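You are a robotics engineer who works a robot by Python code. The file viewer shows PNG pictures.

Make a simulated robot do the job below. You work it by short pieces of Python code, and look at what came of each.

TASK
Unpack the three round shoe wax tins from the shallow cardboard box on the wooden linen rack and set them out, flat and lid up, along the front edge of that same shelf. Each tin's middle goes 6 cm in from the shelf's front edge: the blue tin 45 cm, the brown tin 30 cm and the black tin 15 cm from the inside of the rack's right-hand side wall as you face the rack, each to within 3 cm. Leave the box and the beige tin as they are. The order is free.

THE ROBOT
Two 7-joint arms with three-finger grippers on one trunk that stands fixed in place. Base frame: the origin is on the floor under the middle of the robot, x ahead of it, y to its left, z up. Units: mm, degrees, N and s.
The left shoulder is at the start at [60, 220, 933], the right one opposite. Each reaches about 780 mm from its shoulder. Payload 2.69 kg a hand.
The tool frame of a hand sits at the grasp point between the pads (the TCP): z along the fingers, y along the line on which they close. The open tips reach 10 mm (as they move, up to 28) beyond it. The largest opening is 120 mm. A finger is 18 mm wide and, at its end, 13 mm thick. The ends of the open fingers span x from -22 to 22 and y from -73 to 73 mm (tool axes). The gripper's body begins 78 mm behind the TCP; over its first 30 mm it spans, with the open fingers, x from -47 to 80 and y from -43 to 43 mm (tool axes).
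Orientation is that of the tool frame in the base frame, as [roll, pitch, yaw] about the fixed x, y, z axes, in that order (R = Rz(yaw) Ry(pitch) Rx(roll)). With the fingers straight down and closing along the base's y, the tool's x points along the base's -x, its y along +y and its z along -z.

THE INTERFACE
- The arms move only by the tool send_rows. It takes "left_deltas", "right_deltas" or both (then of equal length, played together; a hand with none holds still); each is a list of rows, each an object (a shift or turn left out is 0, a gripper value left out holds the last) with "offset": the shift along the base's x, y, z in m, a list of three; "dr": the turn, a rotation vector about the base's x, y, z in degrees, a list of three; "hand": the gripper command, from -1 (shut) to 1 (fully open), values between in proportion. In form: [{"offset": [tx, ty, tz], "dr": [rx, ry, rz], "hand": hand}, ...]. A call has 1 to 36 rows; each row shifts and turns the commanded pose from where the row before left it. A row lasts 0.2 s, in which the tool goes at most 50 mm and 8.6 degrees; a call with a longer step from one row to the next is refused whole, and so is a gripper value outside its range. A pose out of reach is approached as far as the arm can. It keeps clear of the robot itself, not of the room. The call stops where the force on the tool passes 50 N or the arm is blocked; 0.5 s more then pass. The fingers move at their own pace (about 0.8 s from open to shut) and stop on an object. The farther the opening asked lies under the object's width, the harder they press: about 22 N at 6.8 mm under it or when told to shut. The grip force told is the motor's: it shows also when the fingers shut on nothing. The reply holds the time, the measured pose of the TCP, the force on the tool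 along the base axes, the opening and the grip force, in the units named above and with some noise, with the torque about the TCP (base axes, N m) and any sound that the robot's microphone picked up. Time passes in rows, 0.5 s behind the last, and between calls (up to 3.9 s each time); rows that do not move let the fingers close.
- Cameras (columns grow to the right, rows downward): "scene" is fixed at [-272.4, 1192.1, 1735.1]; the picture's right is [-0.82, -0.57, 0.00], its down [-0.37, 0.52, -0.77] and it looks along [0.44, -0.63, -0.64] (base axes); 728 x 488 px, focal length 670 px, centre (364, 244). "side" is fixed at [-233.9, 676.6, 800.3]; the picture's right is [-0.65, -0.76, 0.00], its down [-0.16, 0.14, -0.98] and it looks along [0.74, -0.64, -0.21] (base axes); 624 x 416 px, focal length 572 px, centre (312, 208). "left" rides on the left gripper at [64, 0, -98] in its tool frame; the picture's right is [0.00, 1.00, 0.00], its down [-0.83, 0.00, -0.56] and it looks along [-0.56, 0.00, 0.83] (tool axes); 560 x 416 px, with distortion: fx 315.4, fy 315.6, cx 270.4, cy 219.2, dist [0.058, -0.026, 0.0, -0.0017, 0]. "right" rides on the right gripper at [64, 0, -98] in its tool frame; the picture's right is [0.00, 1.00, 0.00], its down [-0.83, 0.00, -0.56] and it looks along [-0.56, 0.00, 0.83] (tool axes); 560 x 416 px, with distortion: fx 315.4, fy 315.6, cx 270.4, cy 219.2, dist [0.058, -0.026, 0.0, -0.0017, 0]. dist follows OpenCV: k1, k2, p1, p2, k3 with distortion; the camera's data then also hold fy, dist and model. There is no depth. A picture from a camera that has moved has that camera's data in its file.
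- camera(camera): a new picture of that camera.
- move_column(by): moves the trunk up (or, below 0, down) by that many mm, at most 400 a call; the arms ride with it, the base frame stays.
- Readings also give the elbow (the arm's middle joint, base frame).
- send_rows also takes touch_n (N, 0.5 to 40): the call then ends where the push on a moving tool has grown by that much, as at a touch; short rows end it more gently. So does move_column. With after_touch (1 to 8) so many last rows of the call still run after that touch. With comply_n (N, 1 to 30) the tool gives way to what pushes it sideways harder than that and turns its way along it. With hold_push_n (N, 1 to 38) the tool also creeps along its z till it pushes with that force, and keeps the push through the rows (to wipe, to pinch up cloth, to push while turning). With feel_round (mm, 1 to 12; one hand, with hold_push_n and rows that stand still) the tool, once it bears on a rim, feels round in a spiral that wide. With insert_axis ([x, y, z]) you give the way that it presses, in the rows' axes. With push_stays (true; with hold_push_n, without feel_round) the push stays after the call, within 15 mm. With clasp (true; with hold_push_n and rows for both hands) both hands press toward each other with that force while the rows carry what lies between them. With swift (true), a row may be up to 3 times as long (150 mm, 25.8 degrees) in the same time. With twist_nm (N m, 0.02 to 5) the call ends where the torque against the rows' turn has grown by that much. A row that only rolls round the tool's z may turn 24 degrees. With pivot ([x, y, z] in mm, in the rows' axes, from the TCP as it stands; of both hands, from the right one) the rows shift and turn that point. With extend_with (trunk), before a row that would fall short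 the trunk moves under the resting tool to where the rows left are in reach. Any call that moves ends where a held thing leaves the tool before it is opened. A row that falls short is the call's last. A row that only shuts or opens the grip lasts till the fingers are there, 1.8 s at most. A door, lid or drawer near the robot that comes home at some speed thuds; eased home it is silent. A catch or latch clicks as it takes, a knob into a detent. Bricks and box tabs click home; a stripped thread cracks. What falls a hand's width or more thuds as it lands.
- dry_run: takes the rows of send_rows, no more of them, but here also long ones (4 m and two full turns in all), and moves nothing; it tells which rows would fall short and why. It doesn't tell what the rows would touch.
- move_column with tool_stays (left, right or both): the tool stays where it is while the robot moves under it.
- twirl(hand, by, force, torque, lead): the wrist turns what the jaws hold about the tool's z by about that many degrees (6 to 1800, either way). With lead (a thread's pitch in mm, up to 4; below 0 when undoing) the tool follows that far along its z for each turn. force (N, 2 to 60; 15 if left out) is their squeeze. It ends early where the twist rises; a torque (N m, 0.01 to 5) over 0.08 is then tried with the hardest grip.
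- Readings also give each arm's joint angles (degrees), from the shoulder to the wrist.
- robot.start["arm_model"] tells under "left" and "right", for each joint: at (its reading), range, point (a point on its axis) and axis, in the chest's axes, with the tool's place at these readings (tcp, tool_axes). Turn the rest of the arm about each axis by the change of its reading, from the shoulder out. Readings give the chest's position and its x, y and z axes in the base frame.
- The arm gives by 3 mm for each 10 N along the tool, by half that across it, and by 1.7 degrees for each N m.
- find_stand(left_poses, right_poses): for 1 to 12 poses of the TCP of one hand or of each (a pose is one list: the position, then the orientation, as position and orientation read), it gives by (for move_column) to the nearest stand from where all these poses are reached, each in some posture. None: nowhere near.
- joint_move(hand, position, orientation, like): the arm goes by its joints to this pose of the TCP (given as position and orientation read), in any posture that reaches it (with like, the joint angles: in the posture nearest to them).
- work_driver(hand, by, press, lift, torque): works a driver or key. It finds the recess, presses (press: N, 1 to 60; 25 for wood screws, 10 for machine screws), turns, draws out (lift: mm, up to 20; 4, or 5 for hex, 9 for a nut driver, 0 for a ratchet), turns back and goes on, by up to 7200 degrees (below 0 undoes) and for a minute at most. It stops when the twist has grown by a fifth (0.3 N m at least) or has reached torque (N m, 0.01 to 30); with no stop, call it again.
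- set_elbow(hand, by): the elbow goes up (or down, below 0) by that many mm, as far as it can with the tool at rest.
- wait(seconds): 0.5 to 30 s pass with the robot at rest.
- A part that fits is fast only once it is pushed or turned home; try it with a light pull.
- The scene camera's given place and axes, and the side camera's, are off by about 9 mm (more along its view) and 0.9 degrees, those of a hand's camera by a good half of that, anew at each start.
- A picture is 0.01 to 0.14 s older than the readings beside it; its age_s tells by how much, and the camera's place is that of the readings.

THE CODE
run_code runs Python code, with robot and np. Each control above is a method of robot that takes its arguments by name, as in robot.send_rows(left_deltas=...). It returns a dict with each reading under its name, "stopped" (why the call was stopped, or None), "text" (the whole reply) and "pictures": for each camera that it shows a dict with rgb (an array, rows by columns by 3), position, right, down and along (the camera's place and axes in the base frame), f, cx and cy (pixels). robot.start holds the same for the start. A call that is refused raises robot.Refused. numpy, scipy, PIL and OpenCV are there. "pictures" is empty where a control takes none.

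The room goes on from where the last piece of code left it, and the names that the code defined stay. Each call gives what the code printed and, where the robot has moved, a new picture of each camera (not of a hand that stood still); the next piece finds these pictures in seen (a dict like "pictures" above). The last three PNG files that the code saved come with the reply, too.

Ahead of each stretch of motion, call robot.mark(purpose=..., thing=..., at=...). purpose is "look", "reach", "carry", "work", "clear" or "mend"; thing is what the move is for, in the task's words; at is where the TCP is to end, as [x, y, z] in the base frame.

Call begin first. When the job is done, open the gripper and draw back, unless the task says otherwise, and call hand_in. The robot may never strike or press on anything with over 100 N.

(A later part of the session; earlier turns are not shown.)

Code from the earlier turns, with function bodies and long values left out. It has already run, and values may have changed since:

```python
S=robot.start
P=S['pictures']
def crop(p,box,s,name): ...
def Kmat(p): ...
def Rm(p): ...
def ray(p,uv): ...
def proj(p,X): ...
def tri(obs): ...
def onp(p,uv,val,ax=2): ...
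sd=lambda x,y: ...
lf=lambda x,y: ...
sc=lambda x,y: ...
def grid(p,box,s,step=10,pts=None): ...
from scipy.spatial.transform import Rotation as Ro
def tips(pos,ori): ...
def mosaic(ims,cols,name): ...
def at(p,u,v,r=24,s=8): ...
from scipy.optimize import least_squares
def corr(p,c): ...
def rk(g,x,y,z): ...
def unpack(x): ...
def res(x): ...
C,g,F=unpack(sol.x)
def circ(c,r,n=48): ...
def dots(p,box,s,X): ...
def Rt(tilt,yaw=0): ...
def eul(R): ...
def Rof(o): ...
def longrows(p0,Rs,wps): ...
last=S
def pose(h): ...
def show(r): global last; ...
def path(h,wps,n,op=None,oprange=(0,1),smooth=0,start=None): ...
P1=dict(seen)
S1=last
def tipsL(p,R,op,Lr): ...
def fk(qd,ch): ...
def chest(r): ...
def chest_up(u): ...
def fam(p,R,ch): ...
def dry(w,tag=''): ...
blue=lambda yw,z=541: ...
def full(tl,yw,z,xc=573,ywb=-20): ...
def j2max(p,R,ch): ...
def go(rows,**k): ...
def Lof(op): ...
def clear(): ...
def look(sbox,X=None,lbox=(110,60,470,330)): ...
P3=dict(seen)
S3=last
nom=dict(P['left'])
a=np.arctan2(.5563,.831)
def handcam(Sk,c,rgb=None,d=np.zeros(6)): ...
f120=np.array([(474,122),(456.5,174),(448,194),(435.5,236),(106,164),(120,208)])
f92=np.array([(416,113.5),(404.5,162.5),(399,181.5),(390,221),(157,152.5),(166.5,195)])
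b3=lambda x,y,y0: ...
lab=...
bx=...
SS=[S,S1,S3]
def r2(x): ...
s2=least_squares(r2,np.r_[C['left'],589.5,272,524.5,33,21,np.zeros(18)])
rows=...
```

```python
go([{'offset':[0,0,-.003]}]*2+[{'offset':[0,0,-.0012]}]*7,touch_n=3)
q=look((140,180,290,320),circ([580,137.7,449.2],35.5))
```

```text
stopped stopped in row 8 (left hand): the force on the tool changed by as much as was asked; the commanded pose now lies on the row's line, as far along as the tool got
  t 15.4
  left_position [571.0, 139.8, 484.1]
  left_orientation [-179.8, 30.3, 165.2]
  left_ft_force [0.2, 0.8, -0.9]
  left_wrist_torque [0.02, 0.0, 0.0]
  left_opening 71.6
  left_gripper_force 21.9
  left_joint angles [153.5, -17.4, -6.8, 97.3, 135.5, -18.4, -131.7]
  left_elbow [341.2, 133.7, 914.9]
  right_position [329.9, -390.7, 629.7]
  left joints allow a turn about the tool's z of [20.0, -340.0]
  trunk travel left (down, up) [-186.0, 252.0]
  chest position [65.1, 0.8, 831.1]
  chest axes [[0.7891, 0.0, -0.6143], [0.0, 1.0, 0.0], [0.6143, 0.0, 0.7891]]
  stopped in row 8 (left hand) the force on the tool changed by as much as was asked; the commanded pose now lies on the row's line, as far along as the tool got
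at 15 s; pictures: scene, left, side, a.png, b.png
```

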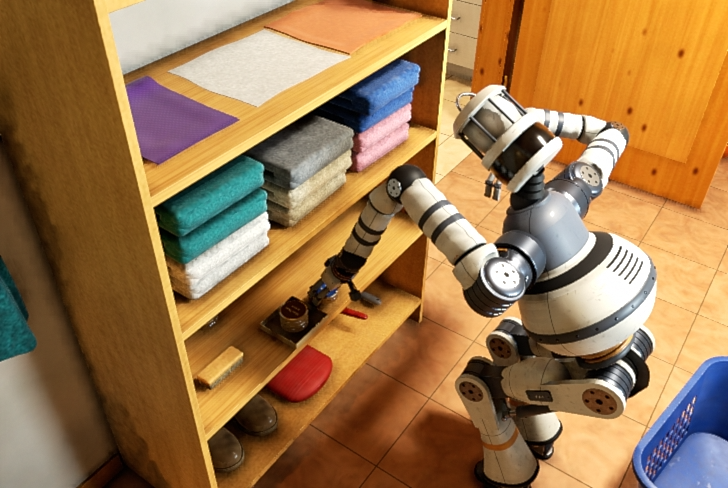

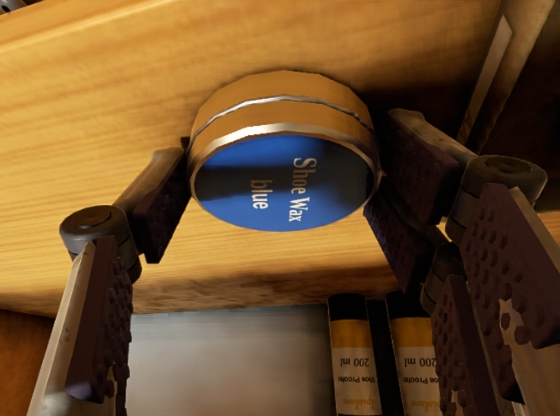

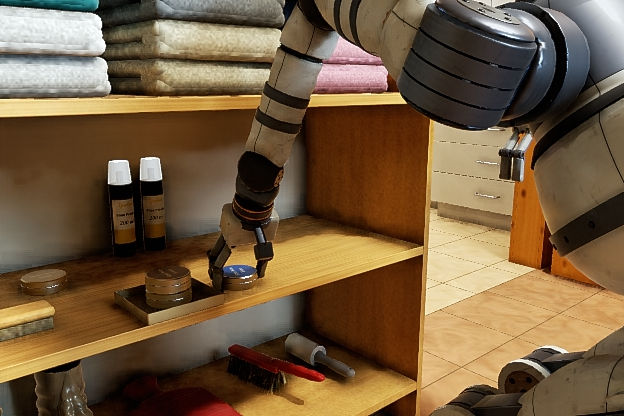

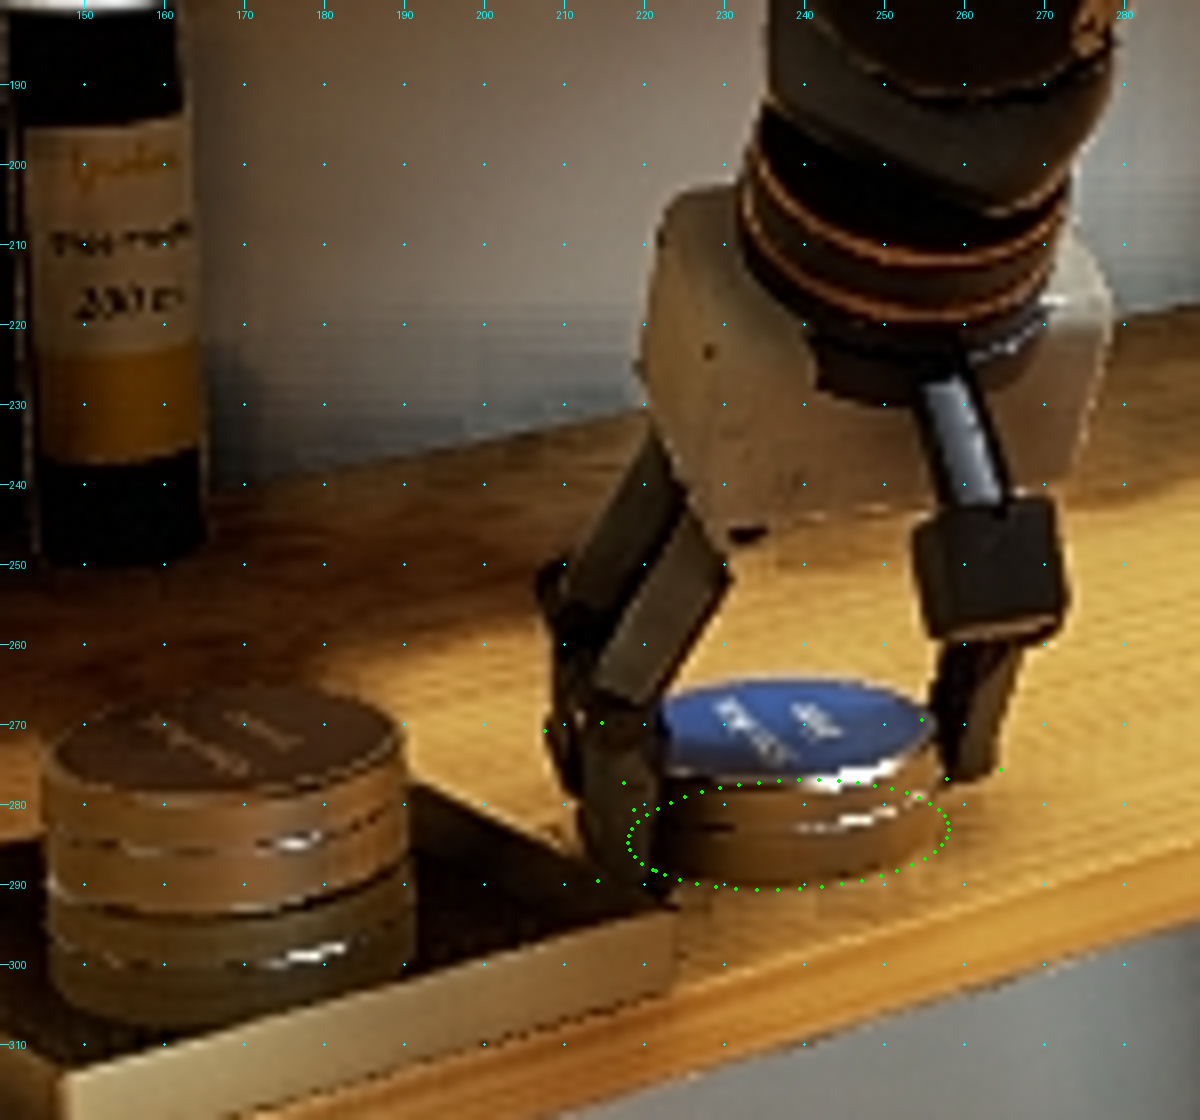

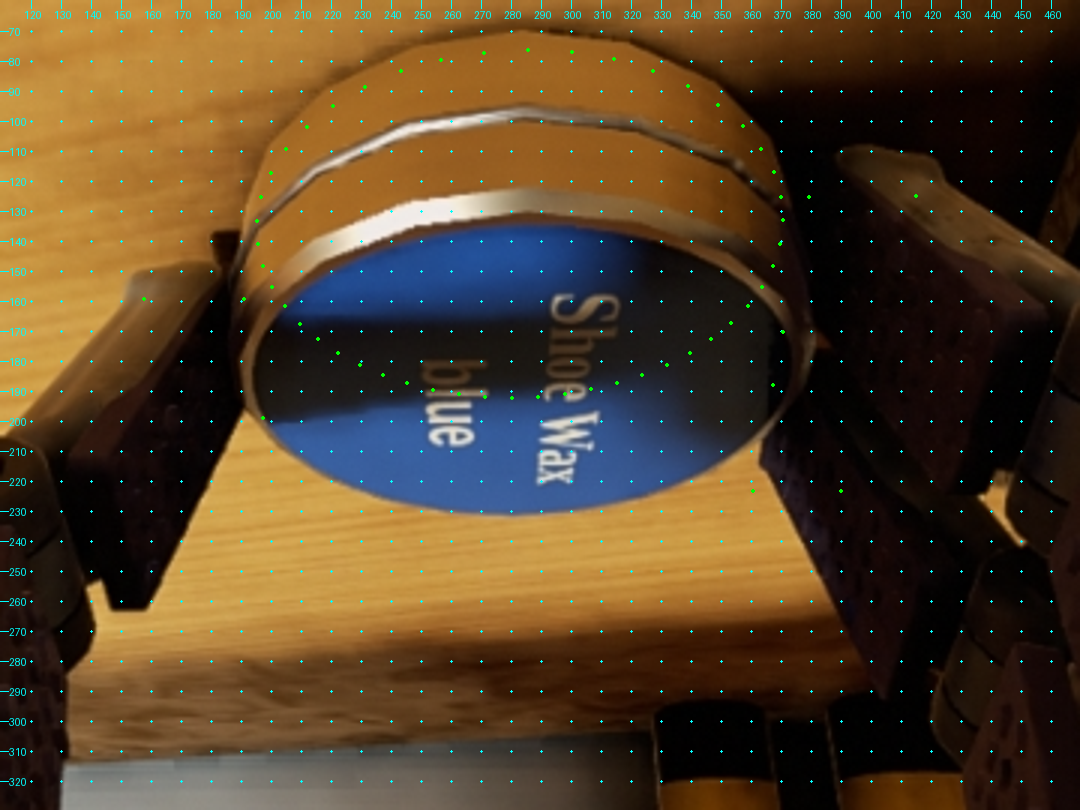

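```python
wb=[([561,142,528],Rt(29,-14)),([557,160,547],Rt(28,-11)),([560,271,547],Rt(26)),([572.5,271,511],Rt(26))]
t=dry(wb+[([569,270,524],Rt(26)),([566,140,524],Rt(26,-12)),([568,45,522],Rt(26,-20)),([572,-8,505],Rt(26,-20)),([572,-8,483],Rt(26,-20)),([560,-5,525],Rt(27,-20)),([560,271,525],Rt(30)),([571,271,488],Rt(30)),([568,271,522],Rt(30)),([568,-100,522],Rt(30,-30)),([573,-154,505],Rt(30,-38)),([573,-154,483],Rt(30,-38))])
robot.mark(purpose='clear',thing='blue tin',at=[571,140,484])
if go([{'hand':86/60-1}]):
    robot.mark(purpose='reach',thing='brown tin',at=[572.5,271,511])
    rows=path('left',wb,15,op=90,oprange=(.4,1),smooth=6);print(path.X.round(0).tolist())
    go(rows);clear()
    q=look((110,190,270,320),circ([579.5,271.3,500.5],35.5))
```

```text
every row is in reach
stopped None
  t 16.1
  left_position [571.0, 139.8, 484.1]
  left_orientation [-179.9, 30.3, 165.2]
  left_ft_force [-0.6, 0.1, 0.1]
  left_mean force [0.15, -0.29, 0.23]
  left_wrist_torque [-0.02, -0.03, 0.0]
  left_opening 85.4
  left_gripper_force 0.1
  left_joint angles [153.5, -17.4, -6.8, 97.3, 135.5, -18.4, -131.7]
  left_elbow [345.4, 133.0, 915.0]
  right_position [329.9, -390.7, 629.8]
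  left joints allow a turn about the tool's z of [20.0, -340.0]
  trunk travel left (down, up) [-186.0, 252.0]
  chest position [65.1, 0.8, 831.1]
  chest axes [[0.7891, 0.0, -0.6143], [0.0, 1.0, 0.0], [0.6143, 0.0, 0.7891]]
[[571.0, 140.0, 484.0], [570.0, 140.0, 486.0], [569.0, 140.0, 493.0], [566.0, 141.0, 505.0], [563.0, 142.0, 520.0], [559.0, 149.0, 535.0], [557.0, 165.0, 546.0], [558.0, 187.0, 547.0], [558.0, 210.0, 547.0], [559.0, 233.0, 547.0], [560.0, 254.0, 547.0], [561.0, 269.0, 544.0], [566.0, 271.0, 531.0], [569.0, 271.0, 520.0], [572.0, 271.0, 513.0], [573.0, 271.0, 511.0]]
stopped None
  t 19.5
  left_position [572.3, 270.4, 511.0]
  left_orientation [-179.7, 25.8, -179.9]
  left_ft_force [0.0, 0.5, 0.7]
  left_wrist_torque [-0.04, 0.01, 0.0]
  left_opening 89.6
  left_gripper_force 0.2
  left_joint angles [158.8, 6.5, -3.8, 97.0, 118.9, -3.9, -125.7]
  left_elbow [343.2, 256.1, 943.0]
  right_position [330.0, -390.6, 630.0]
  left joints allow a turn about the tool's z of [80.0, -340.0]
  trunk travel left (down, up) [-186.0, 252.0]
  chest position [65.1, 0.8, 831.2]
  chest axes [[0.7891, 0.0, -0.6142], [0.0, 1.0, 0.0], [0.6142, 0.0, 0.7891]]
forearm axis to upper edge 61.0
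at 19 s; pictures: scene, left, side, a.png, b.png
```

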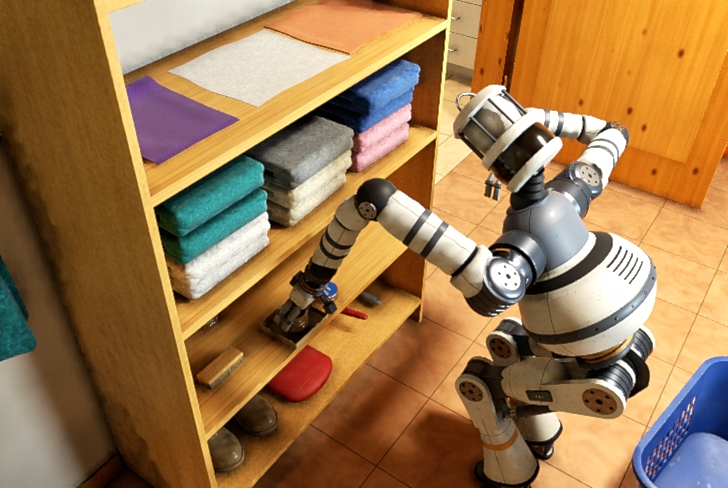

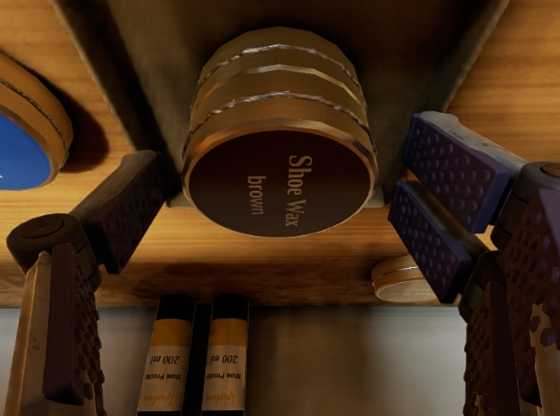

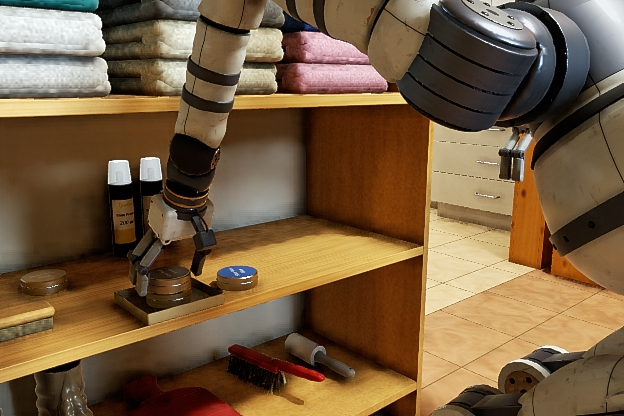

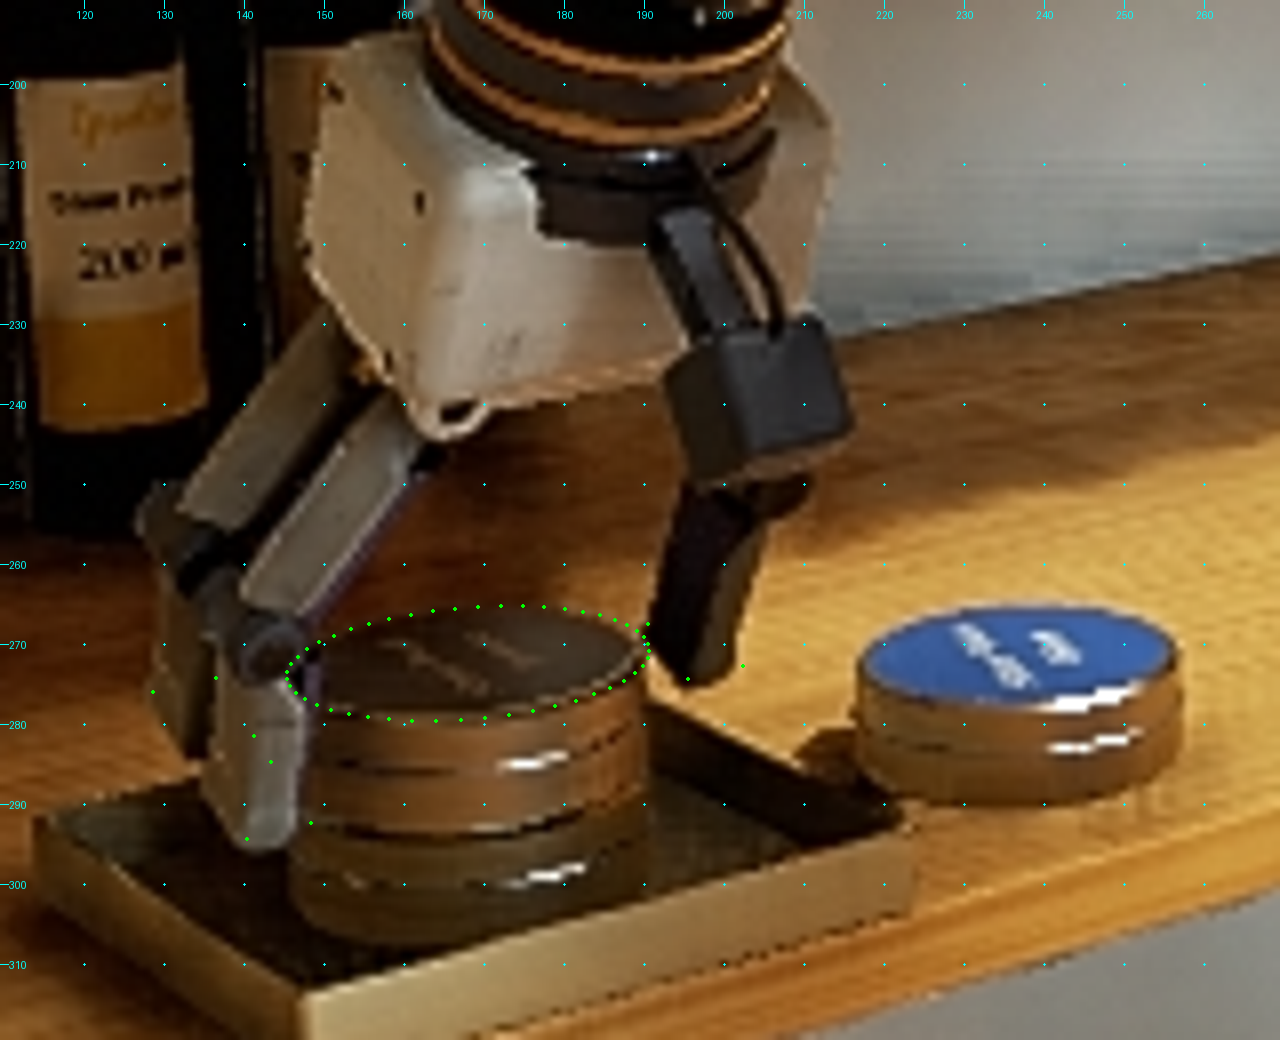

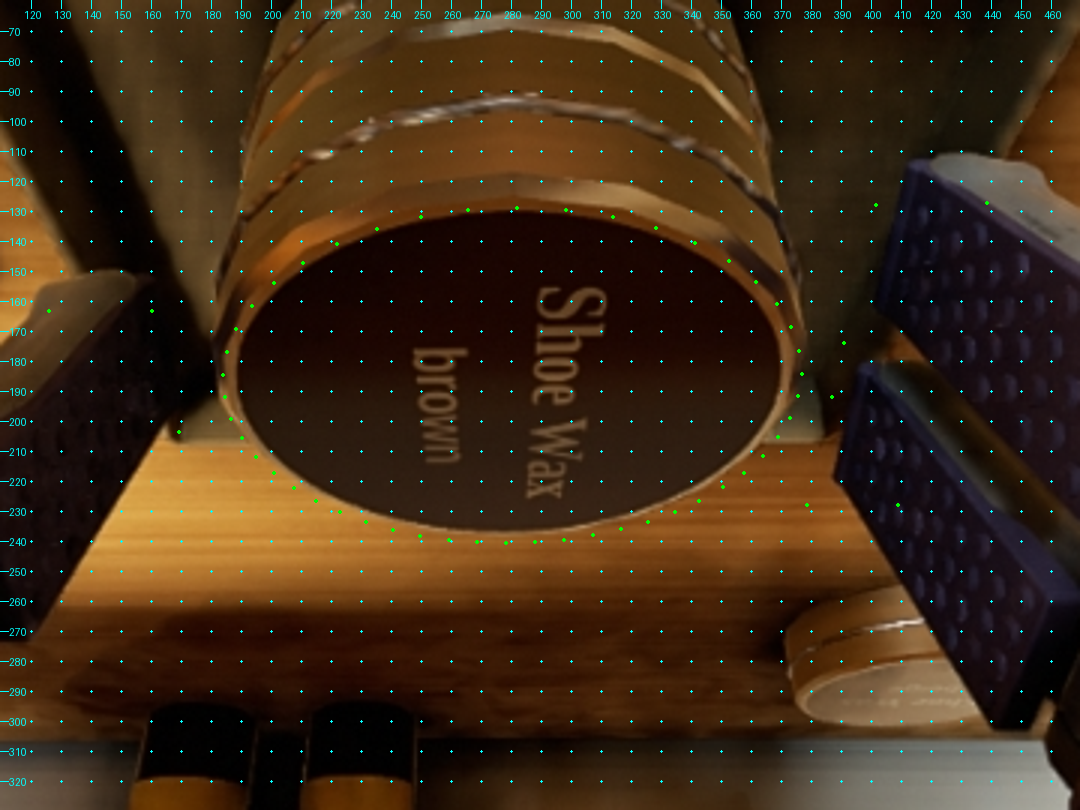

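```python
go([{'offset':[0,-.0013,0],'hand':80/60-1},{'hand':58/60-1},{}])
if 69<last['left_opening']<74 and last['left_gripper_force']>15:
    robot.mark(purpose='carry',thing='brown tin',at=[573.5,-8.5,483])
    rows=path('left',[([568,269,526],Rt(26)),([566,140,526],Rt(26,-12)),([568,40,525],Rt(26,-19)),([573.5,-8.5,508],Rt(26,-20)),([573.5,-8.5,489],Rt(26,-20))],18,smooth=6)
    print(path.X.round(0).tolist())
    go(rows);clear()
q=look((210,170,370,300),circ([580,-11,449.2],35.5))
```

```text
stopped None
  t 20.5
  left_position [572.3, 271.1, 508.8]
  left_orientation [-179.7, 25.8, -179.9]
  left_ft_force [0.1, 0.4, 0.8]
  left_mean force [0.35, -0.39, 0.49]
  left_wrist_torque [-0.04, 0.02, 0.0]
  left_opening 71.6
  left_gripper_force 21.6
  left_joint angles [158.8, 6.5, -3.6, 96.9, 118.8, -3.7, -125.6]
  left_elbow [343.2, 256.1, 943.0]
  right_position [329.9, -390.7, 629.8]
  left joints allow a turn about the tool's z of [80.0, -340.0]
  trunk travel left (down, up) [-186.0, 252.0]
  chest position [65.0, 0.8, 831.2]
  chest axes [[0.7892, 0.0, -0.6141], [0.0, 1.0, 0.0], [0.6141, 0.0, 0.7892]]
[[572.0, 271.0, 509.0], [572.0, 271.0, 511.0], [570.0, 270.0, 518.0], [568.0, 265.0, 525.0], [568.0, 250.0, 526.0], [567.0, 230.0, 526.0], [567.0, 207.0, 526.0], [567.0, 182.0, 526.0], [566.0, 156.0, 526.0], [566.0, 128.0, 526.0], [567.0, 101.0, 526.0], [567.0, 74.0, 525.0], [568.0, 49.0, 525.0], [569.0, 27.0, 520.0], [572.0, 9.0, 514.0], [573.0, -5.0, 508.0], [573.0, -8.0, 498.0], [573.0, -8.0, 491.0], [573.0, -8.0, 489.0]]
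stopped None
  t 24.5
  left_position [572.7, -8.5, 490.0]
  left_orientation [179.9, 26.2, 160.2]
  left_ft_force [-0.4, -0.1, -0.2]
  left_wrist_torque [-0.04, -0.01, -0.01]
  left_opening 71.6
  left_gripper_force 21.9
  left_joint angles [150.6, -17.6, 18.3, 80.3, 114.0, 12.0, -116.0]
  left_elbow [343.0, 123.3, 901.4]
  right_position [329.9, -390.7, 629.7]
  left joints allow a turn about the tool's z of [60.0, -60.0]
  trunk travel left (down, up) [-186.0, 252.0]
  chest position [65.3, 0.7, 830.5]
  chest axes [[0.7887, 0.0, -0.6148], [0.0, 1.0, 0.0001], [0.6148, -0.0001, 0.7887]]
forearm axis to upper edge 66.0
at 25 s; pictures: scene, left, side, a.png, b.png
```

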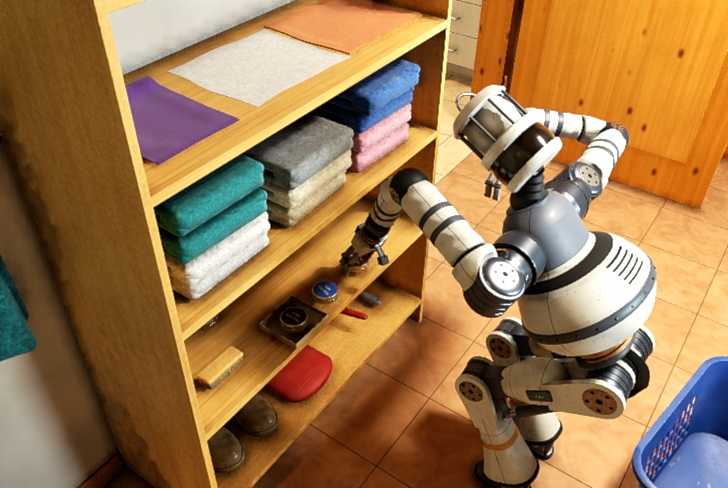

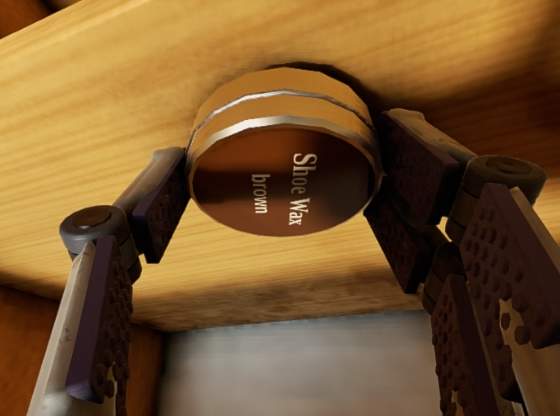

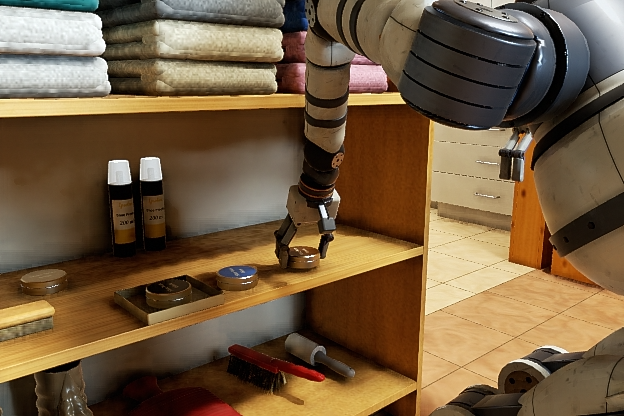

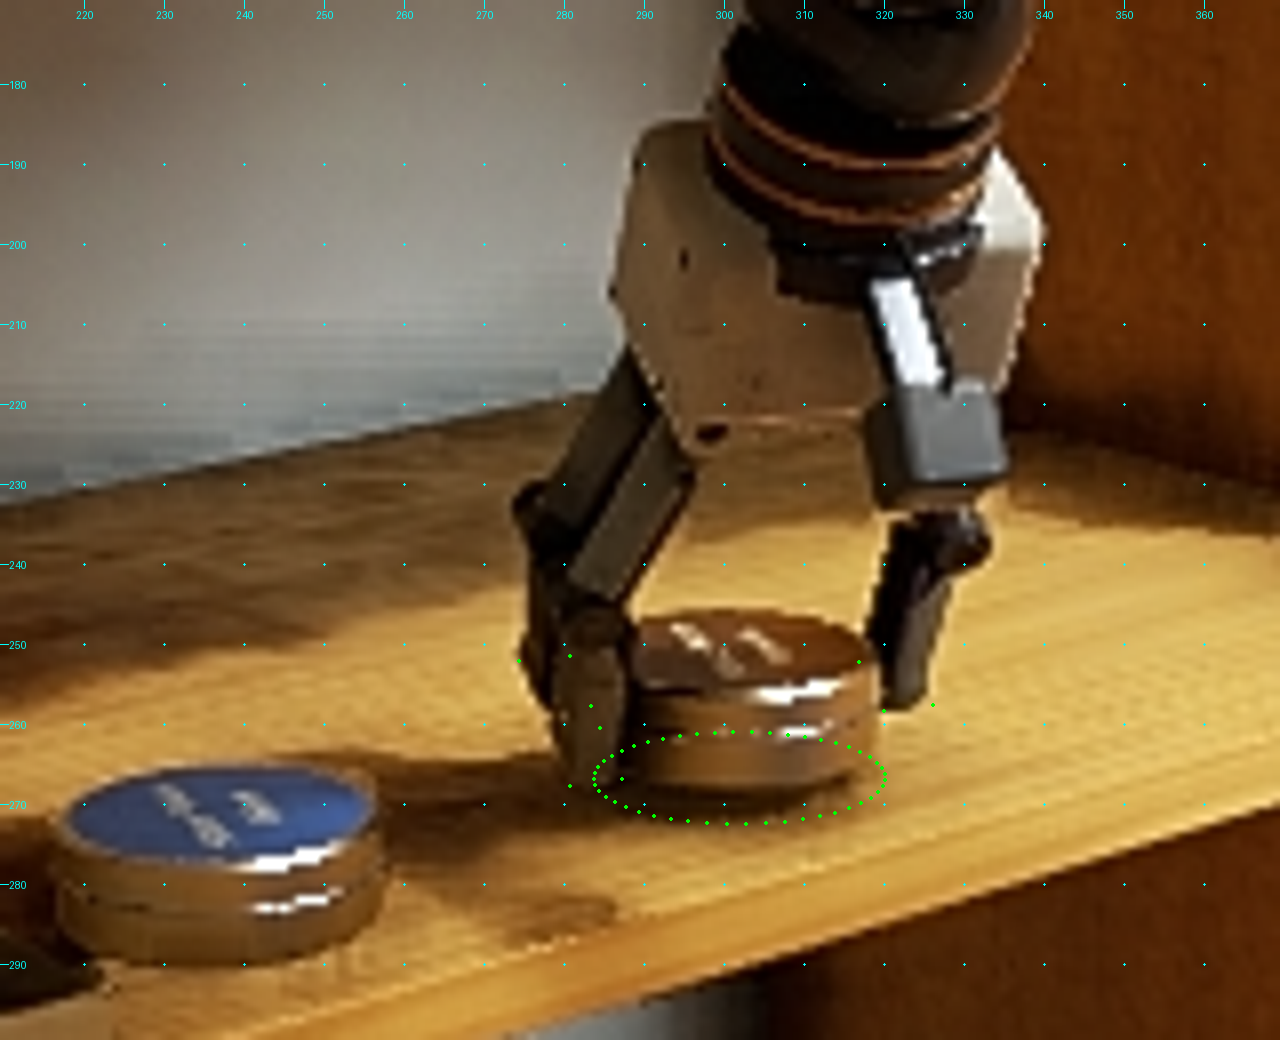

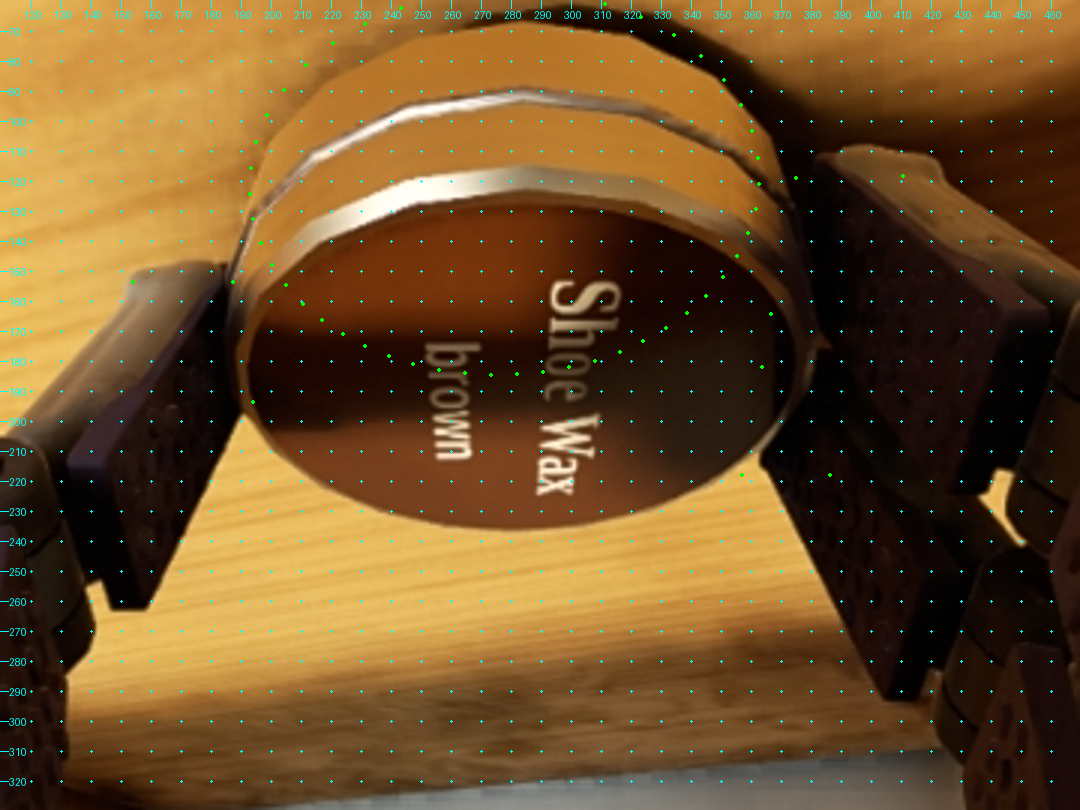

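```python
go([{'offset':[0,0,-.0025]}]*2+[{'offset':[0,0,-.0012]}]*7,touch_n=3)
q=look((100,190,340,330),np.r_[circ([580,-11,449.2],35.5),circ([579.5,271,476.5],35.5),[F['bfl'],F['bfr'],F['bbl']]])
for tl in (28,30,32):
  for yw in (-30,-38,-45):
    dry([([562,-5,522],Rt(27,-19)),([562,270,522],Rt(tl)),([571,270,488],Rt(tl)),([566,270,522],Rt(tl)),([566,-100,522],Rt(tl,yw*.85)),([573,-155,505],Rt(tl,yw)),([573,-155,478],Rt(tl,yw))],f'{tl} {yw}')
```

```text
stopped stopped in row 7 (left hand): the force on the tool changed by as much as was asked; the commanded pose now lies on the row's line, as far along as the tool got
  t 26.3
  left_position [572.7, -9.3, 482.7]
  left_orientation [179.5, 26.2, 160.1]
  left_ft_force [0.2, 0.4, 0.9]
  left_wrist_torque [0.06, 0.0, -0.03]
  left_opening 71.6
  left_gripper_force 22.3
  left_joint angles [147.6, -14.9, 21.7, 79.0, 103.4, 15.4, -109.5]
  left_elbow [351.2, 132.7, 887.7]
  right_position [329.9, -390.6, 629.8]
  left joints allow a turn about the tool's z of [60.0, -80.0]
  trunk travel left (down, up) [-188.0, 250.0]
  chest position [64.1, 0.7, 832.2]
  chest axes [[0.7897, 0.0, -0.6135], [0.0, 1.0, 0.0], [0.6135, 0.0, 0.7897]]
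  stopped in row 7 (left hand) the force on the tool changed by as much as was asked; the commanded pose now lies on the row's line, as far along as the tool got
28 -30 every row is in reach
28 -38 every row is in reach
28 -45 every row is in reach
30 -30 every row is in reach
30 -38 every row is in reach
30 -45 every row is in reach
32 -30 every row is in reach
32 -38 every row is in reach
32 -45 every row is in reach
at 26 s; pictures: scene, left, side, a.png, b.png
```

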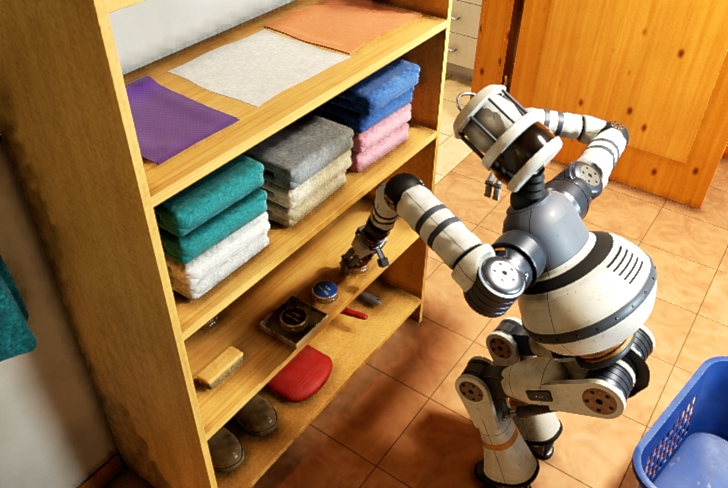

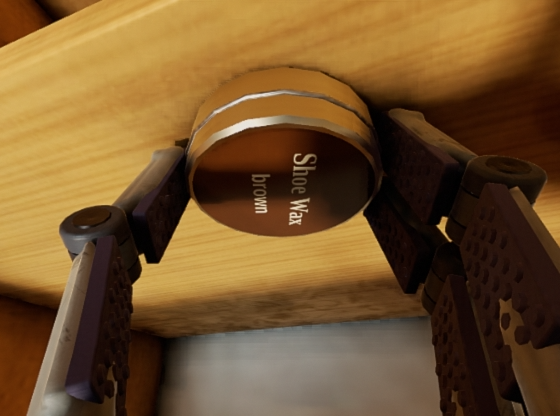

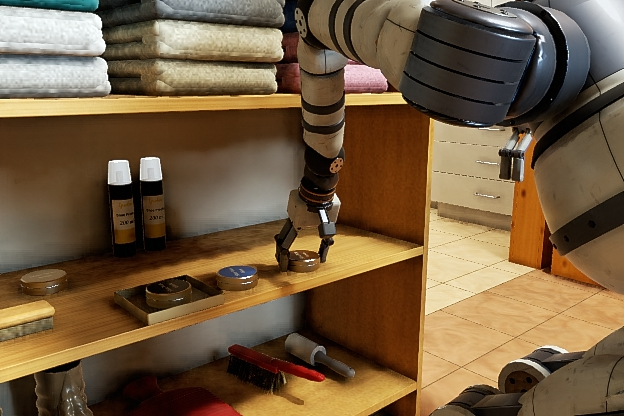

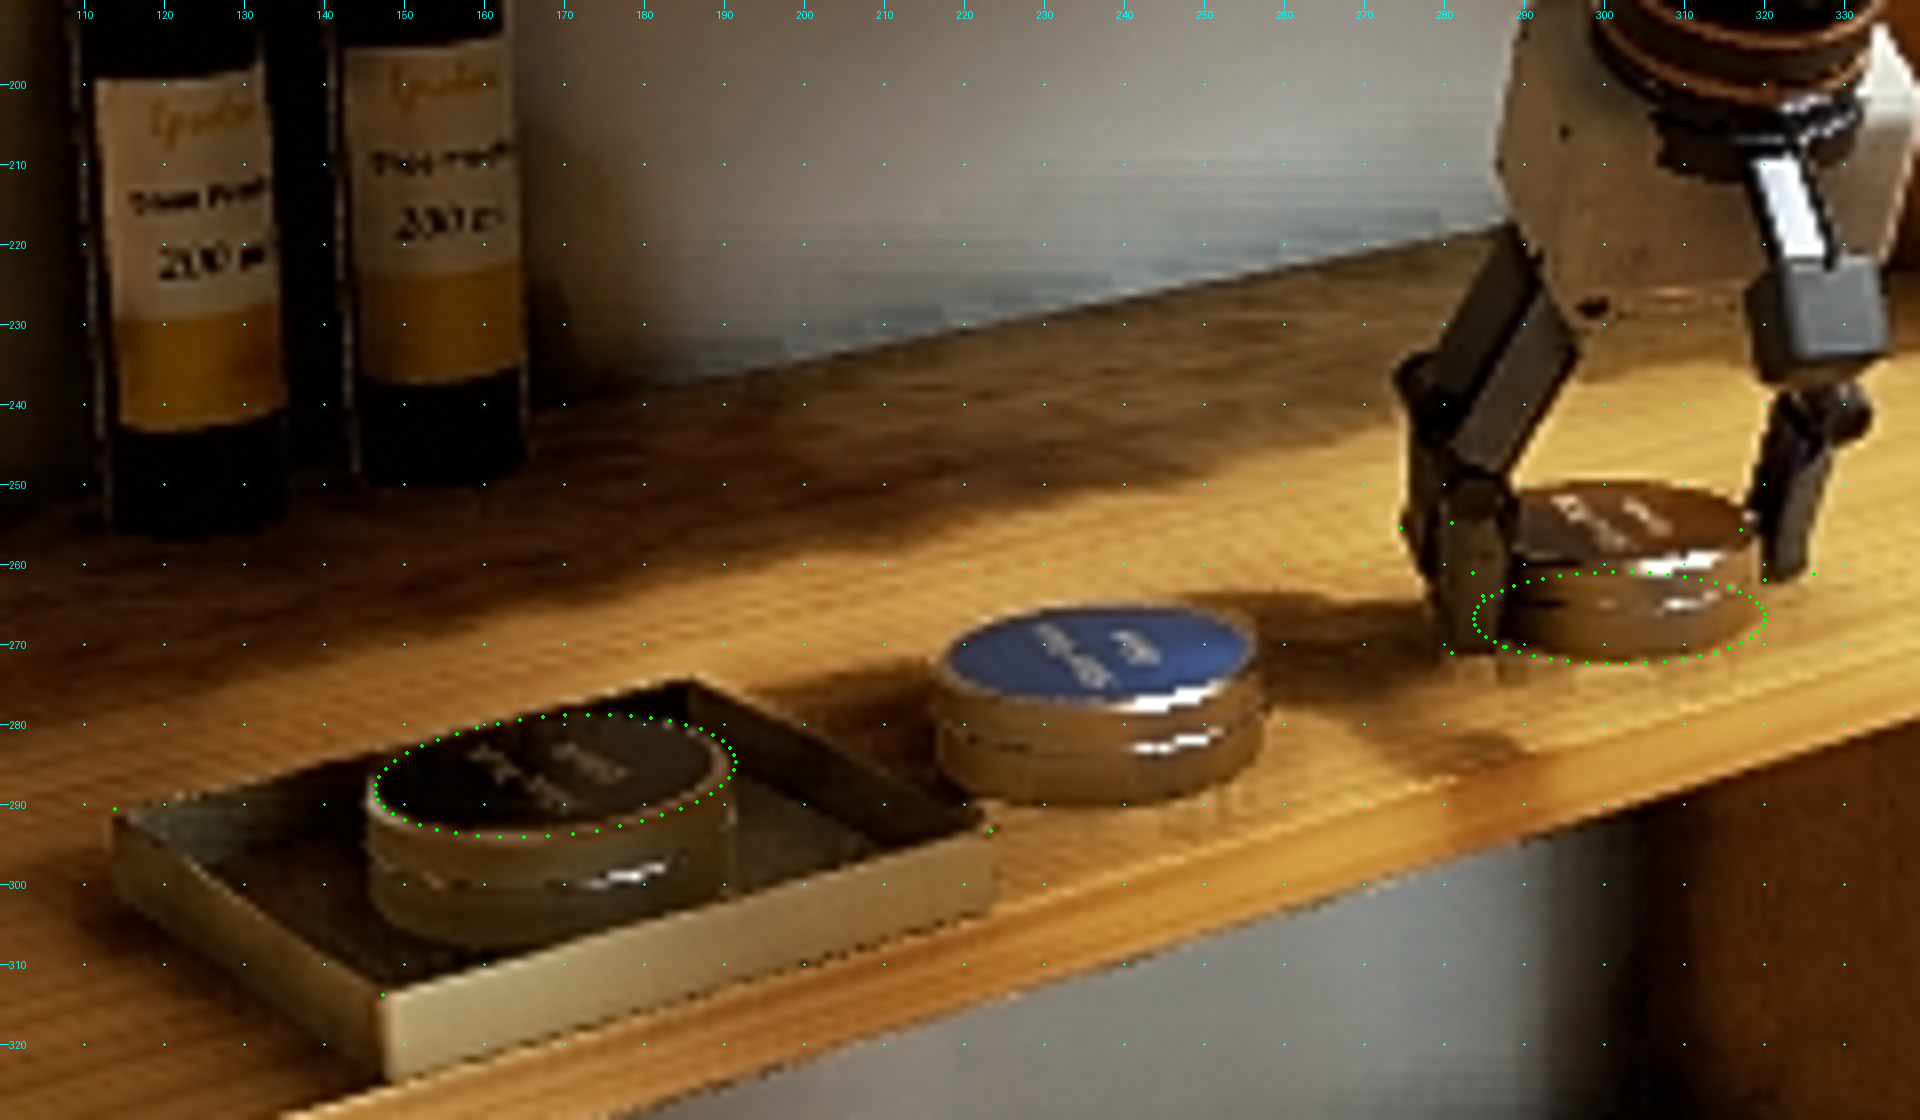

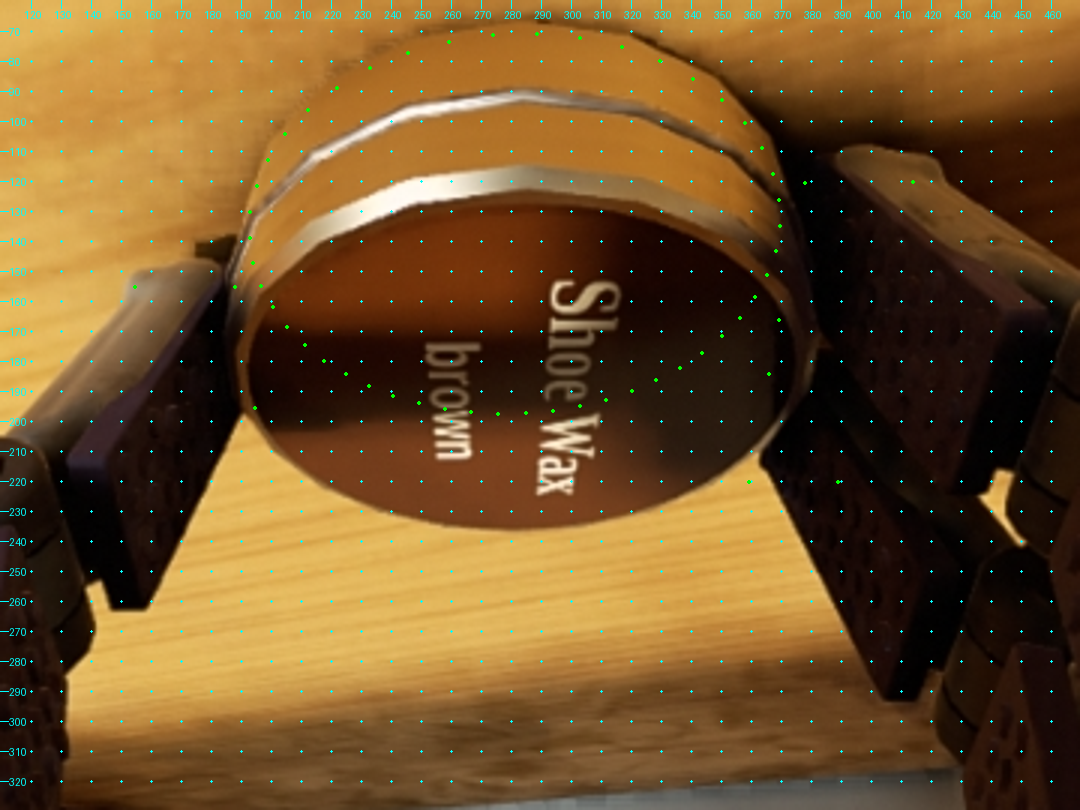

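```python
robot.mark(purpose='clear',thing='brown tin',at=[573,-9,483])
if go([{'hand':86/60-1}]):
    robot.mark(purpose='reach',thing='black tin',at=[572,271,487])
    rows=path('left',[([563,-5,526],Rt(27,-18)),([563,271,528],Rt(29)),([567,271,510],Rt(29))],15,smooth=6);print(path.X.round(0).tolist())
    go(rows);clear()
    q=look((100,190,270,330),np.r_[circ([579.5,271.3,476.5],35.5),[F['bfl'],F['bfr'],F['bbl']]],lbox=(90,0,490,270))
```

```text
stopped None
  t 27.1
  left_position [572.6, -9.4, 482.6]
  left_orientation [179.5, 26.2, 160.1]
  left_ft_force [0.2, 0.6, 0.4]
  left_mean force [0.21, 0.44, 0.27]
  left_wrist_torque [0.0, 0.02, 0.04]
  left_opening 85.6
  left_gripper_force 0.1
  left_joint angles [147.6, -15.0, 21.7, 79.0, 103.4, 15.4, -109.5]
  left_elbow [351.2, 132.7, 887.7]
  right_position [329.9, -390.7, 629.8]
  left joints allow a turn about the tool's z of [60.0, -80.0]
  trunk travel left (down, up) [-188.0, 250.0]
  chest position [64.1, 0.7, 832.2]
  chest axes [[0.7897, 0.0, -0.6135], [0.0, 1.0, 0.0], [0.6135, 0.0, 0.7897]]
[[573.0, -9.0, 483.0], [572.0, -9.0, 486.0], [569.0, -8.0, 497.0], [566.0, -6.0, 514.0], [563.0, 6.0, 526.0], [563.0, 35.0, 526.0], [563.0, 67.0, 527.0], [563.0, 102.0, 527.0], [563.0, 138.0, 527.0], [563.0, 172.0, 527.0], [563.0, 205.0, 528.0], [563.0, 233.0, 528.0], [563.0, 257.0, 528.0], [564.0, 270.0, 523.0], [566.0, 271.0, 514.0], [567.0, 271.0, 510.0]]
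stopped None
  t 30.6
  left_position [568.7, 271.8, 509.7]
  left_orientation [-179.8, 29.1, 179.6]
  left_ft_force [-0.5, 0.2, -0.6]
  left_wrist_torque [0.04, 0.03, 0.03]
  left_opening 85.6
  left_gripper_force 0.0
  left_joint angles [157.2, 25.6, 13.8, 100.6, 54.0, 16.9, -78.5]
  left_elbow [325.3, 341.1, 926.9]
  right_position [330.1, -390.6, 630.2]
  left joints allow a turn about the tool's z of [250.0, -300.0]
  trunk travel left (down, up) [-188.0, 250.0]
  chest position [65.3, -1.6, 831.4]
  chest axes [[0.7903, 0.0, -0.6127], [0.0, 1.0, 0.0], [0.6127, 0.0, 0.7903]]
forearm axis to upper edge 78.0
at 31 s; pictures: scene, left, side, a.png, b.png
```

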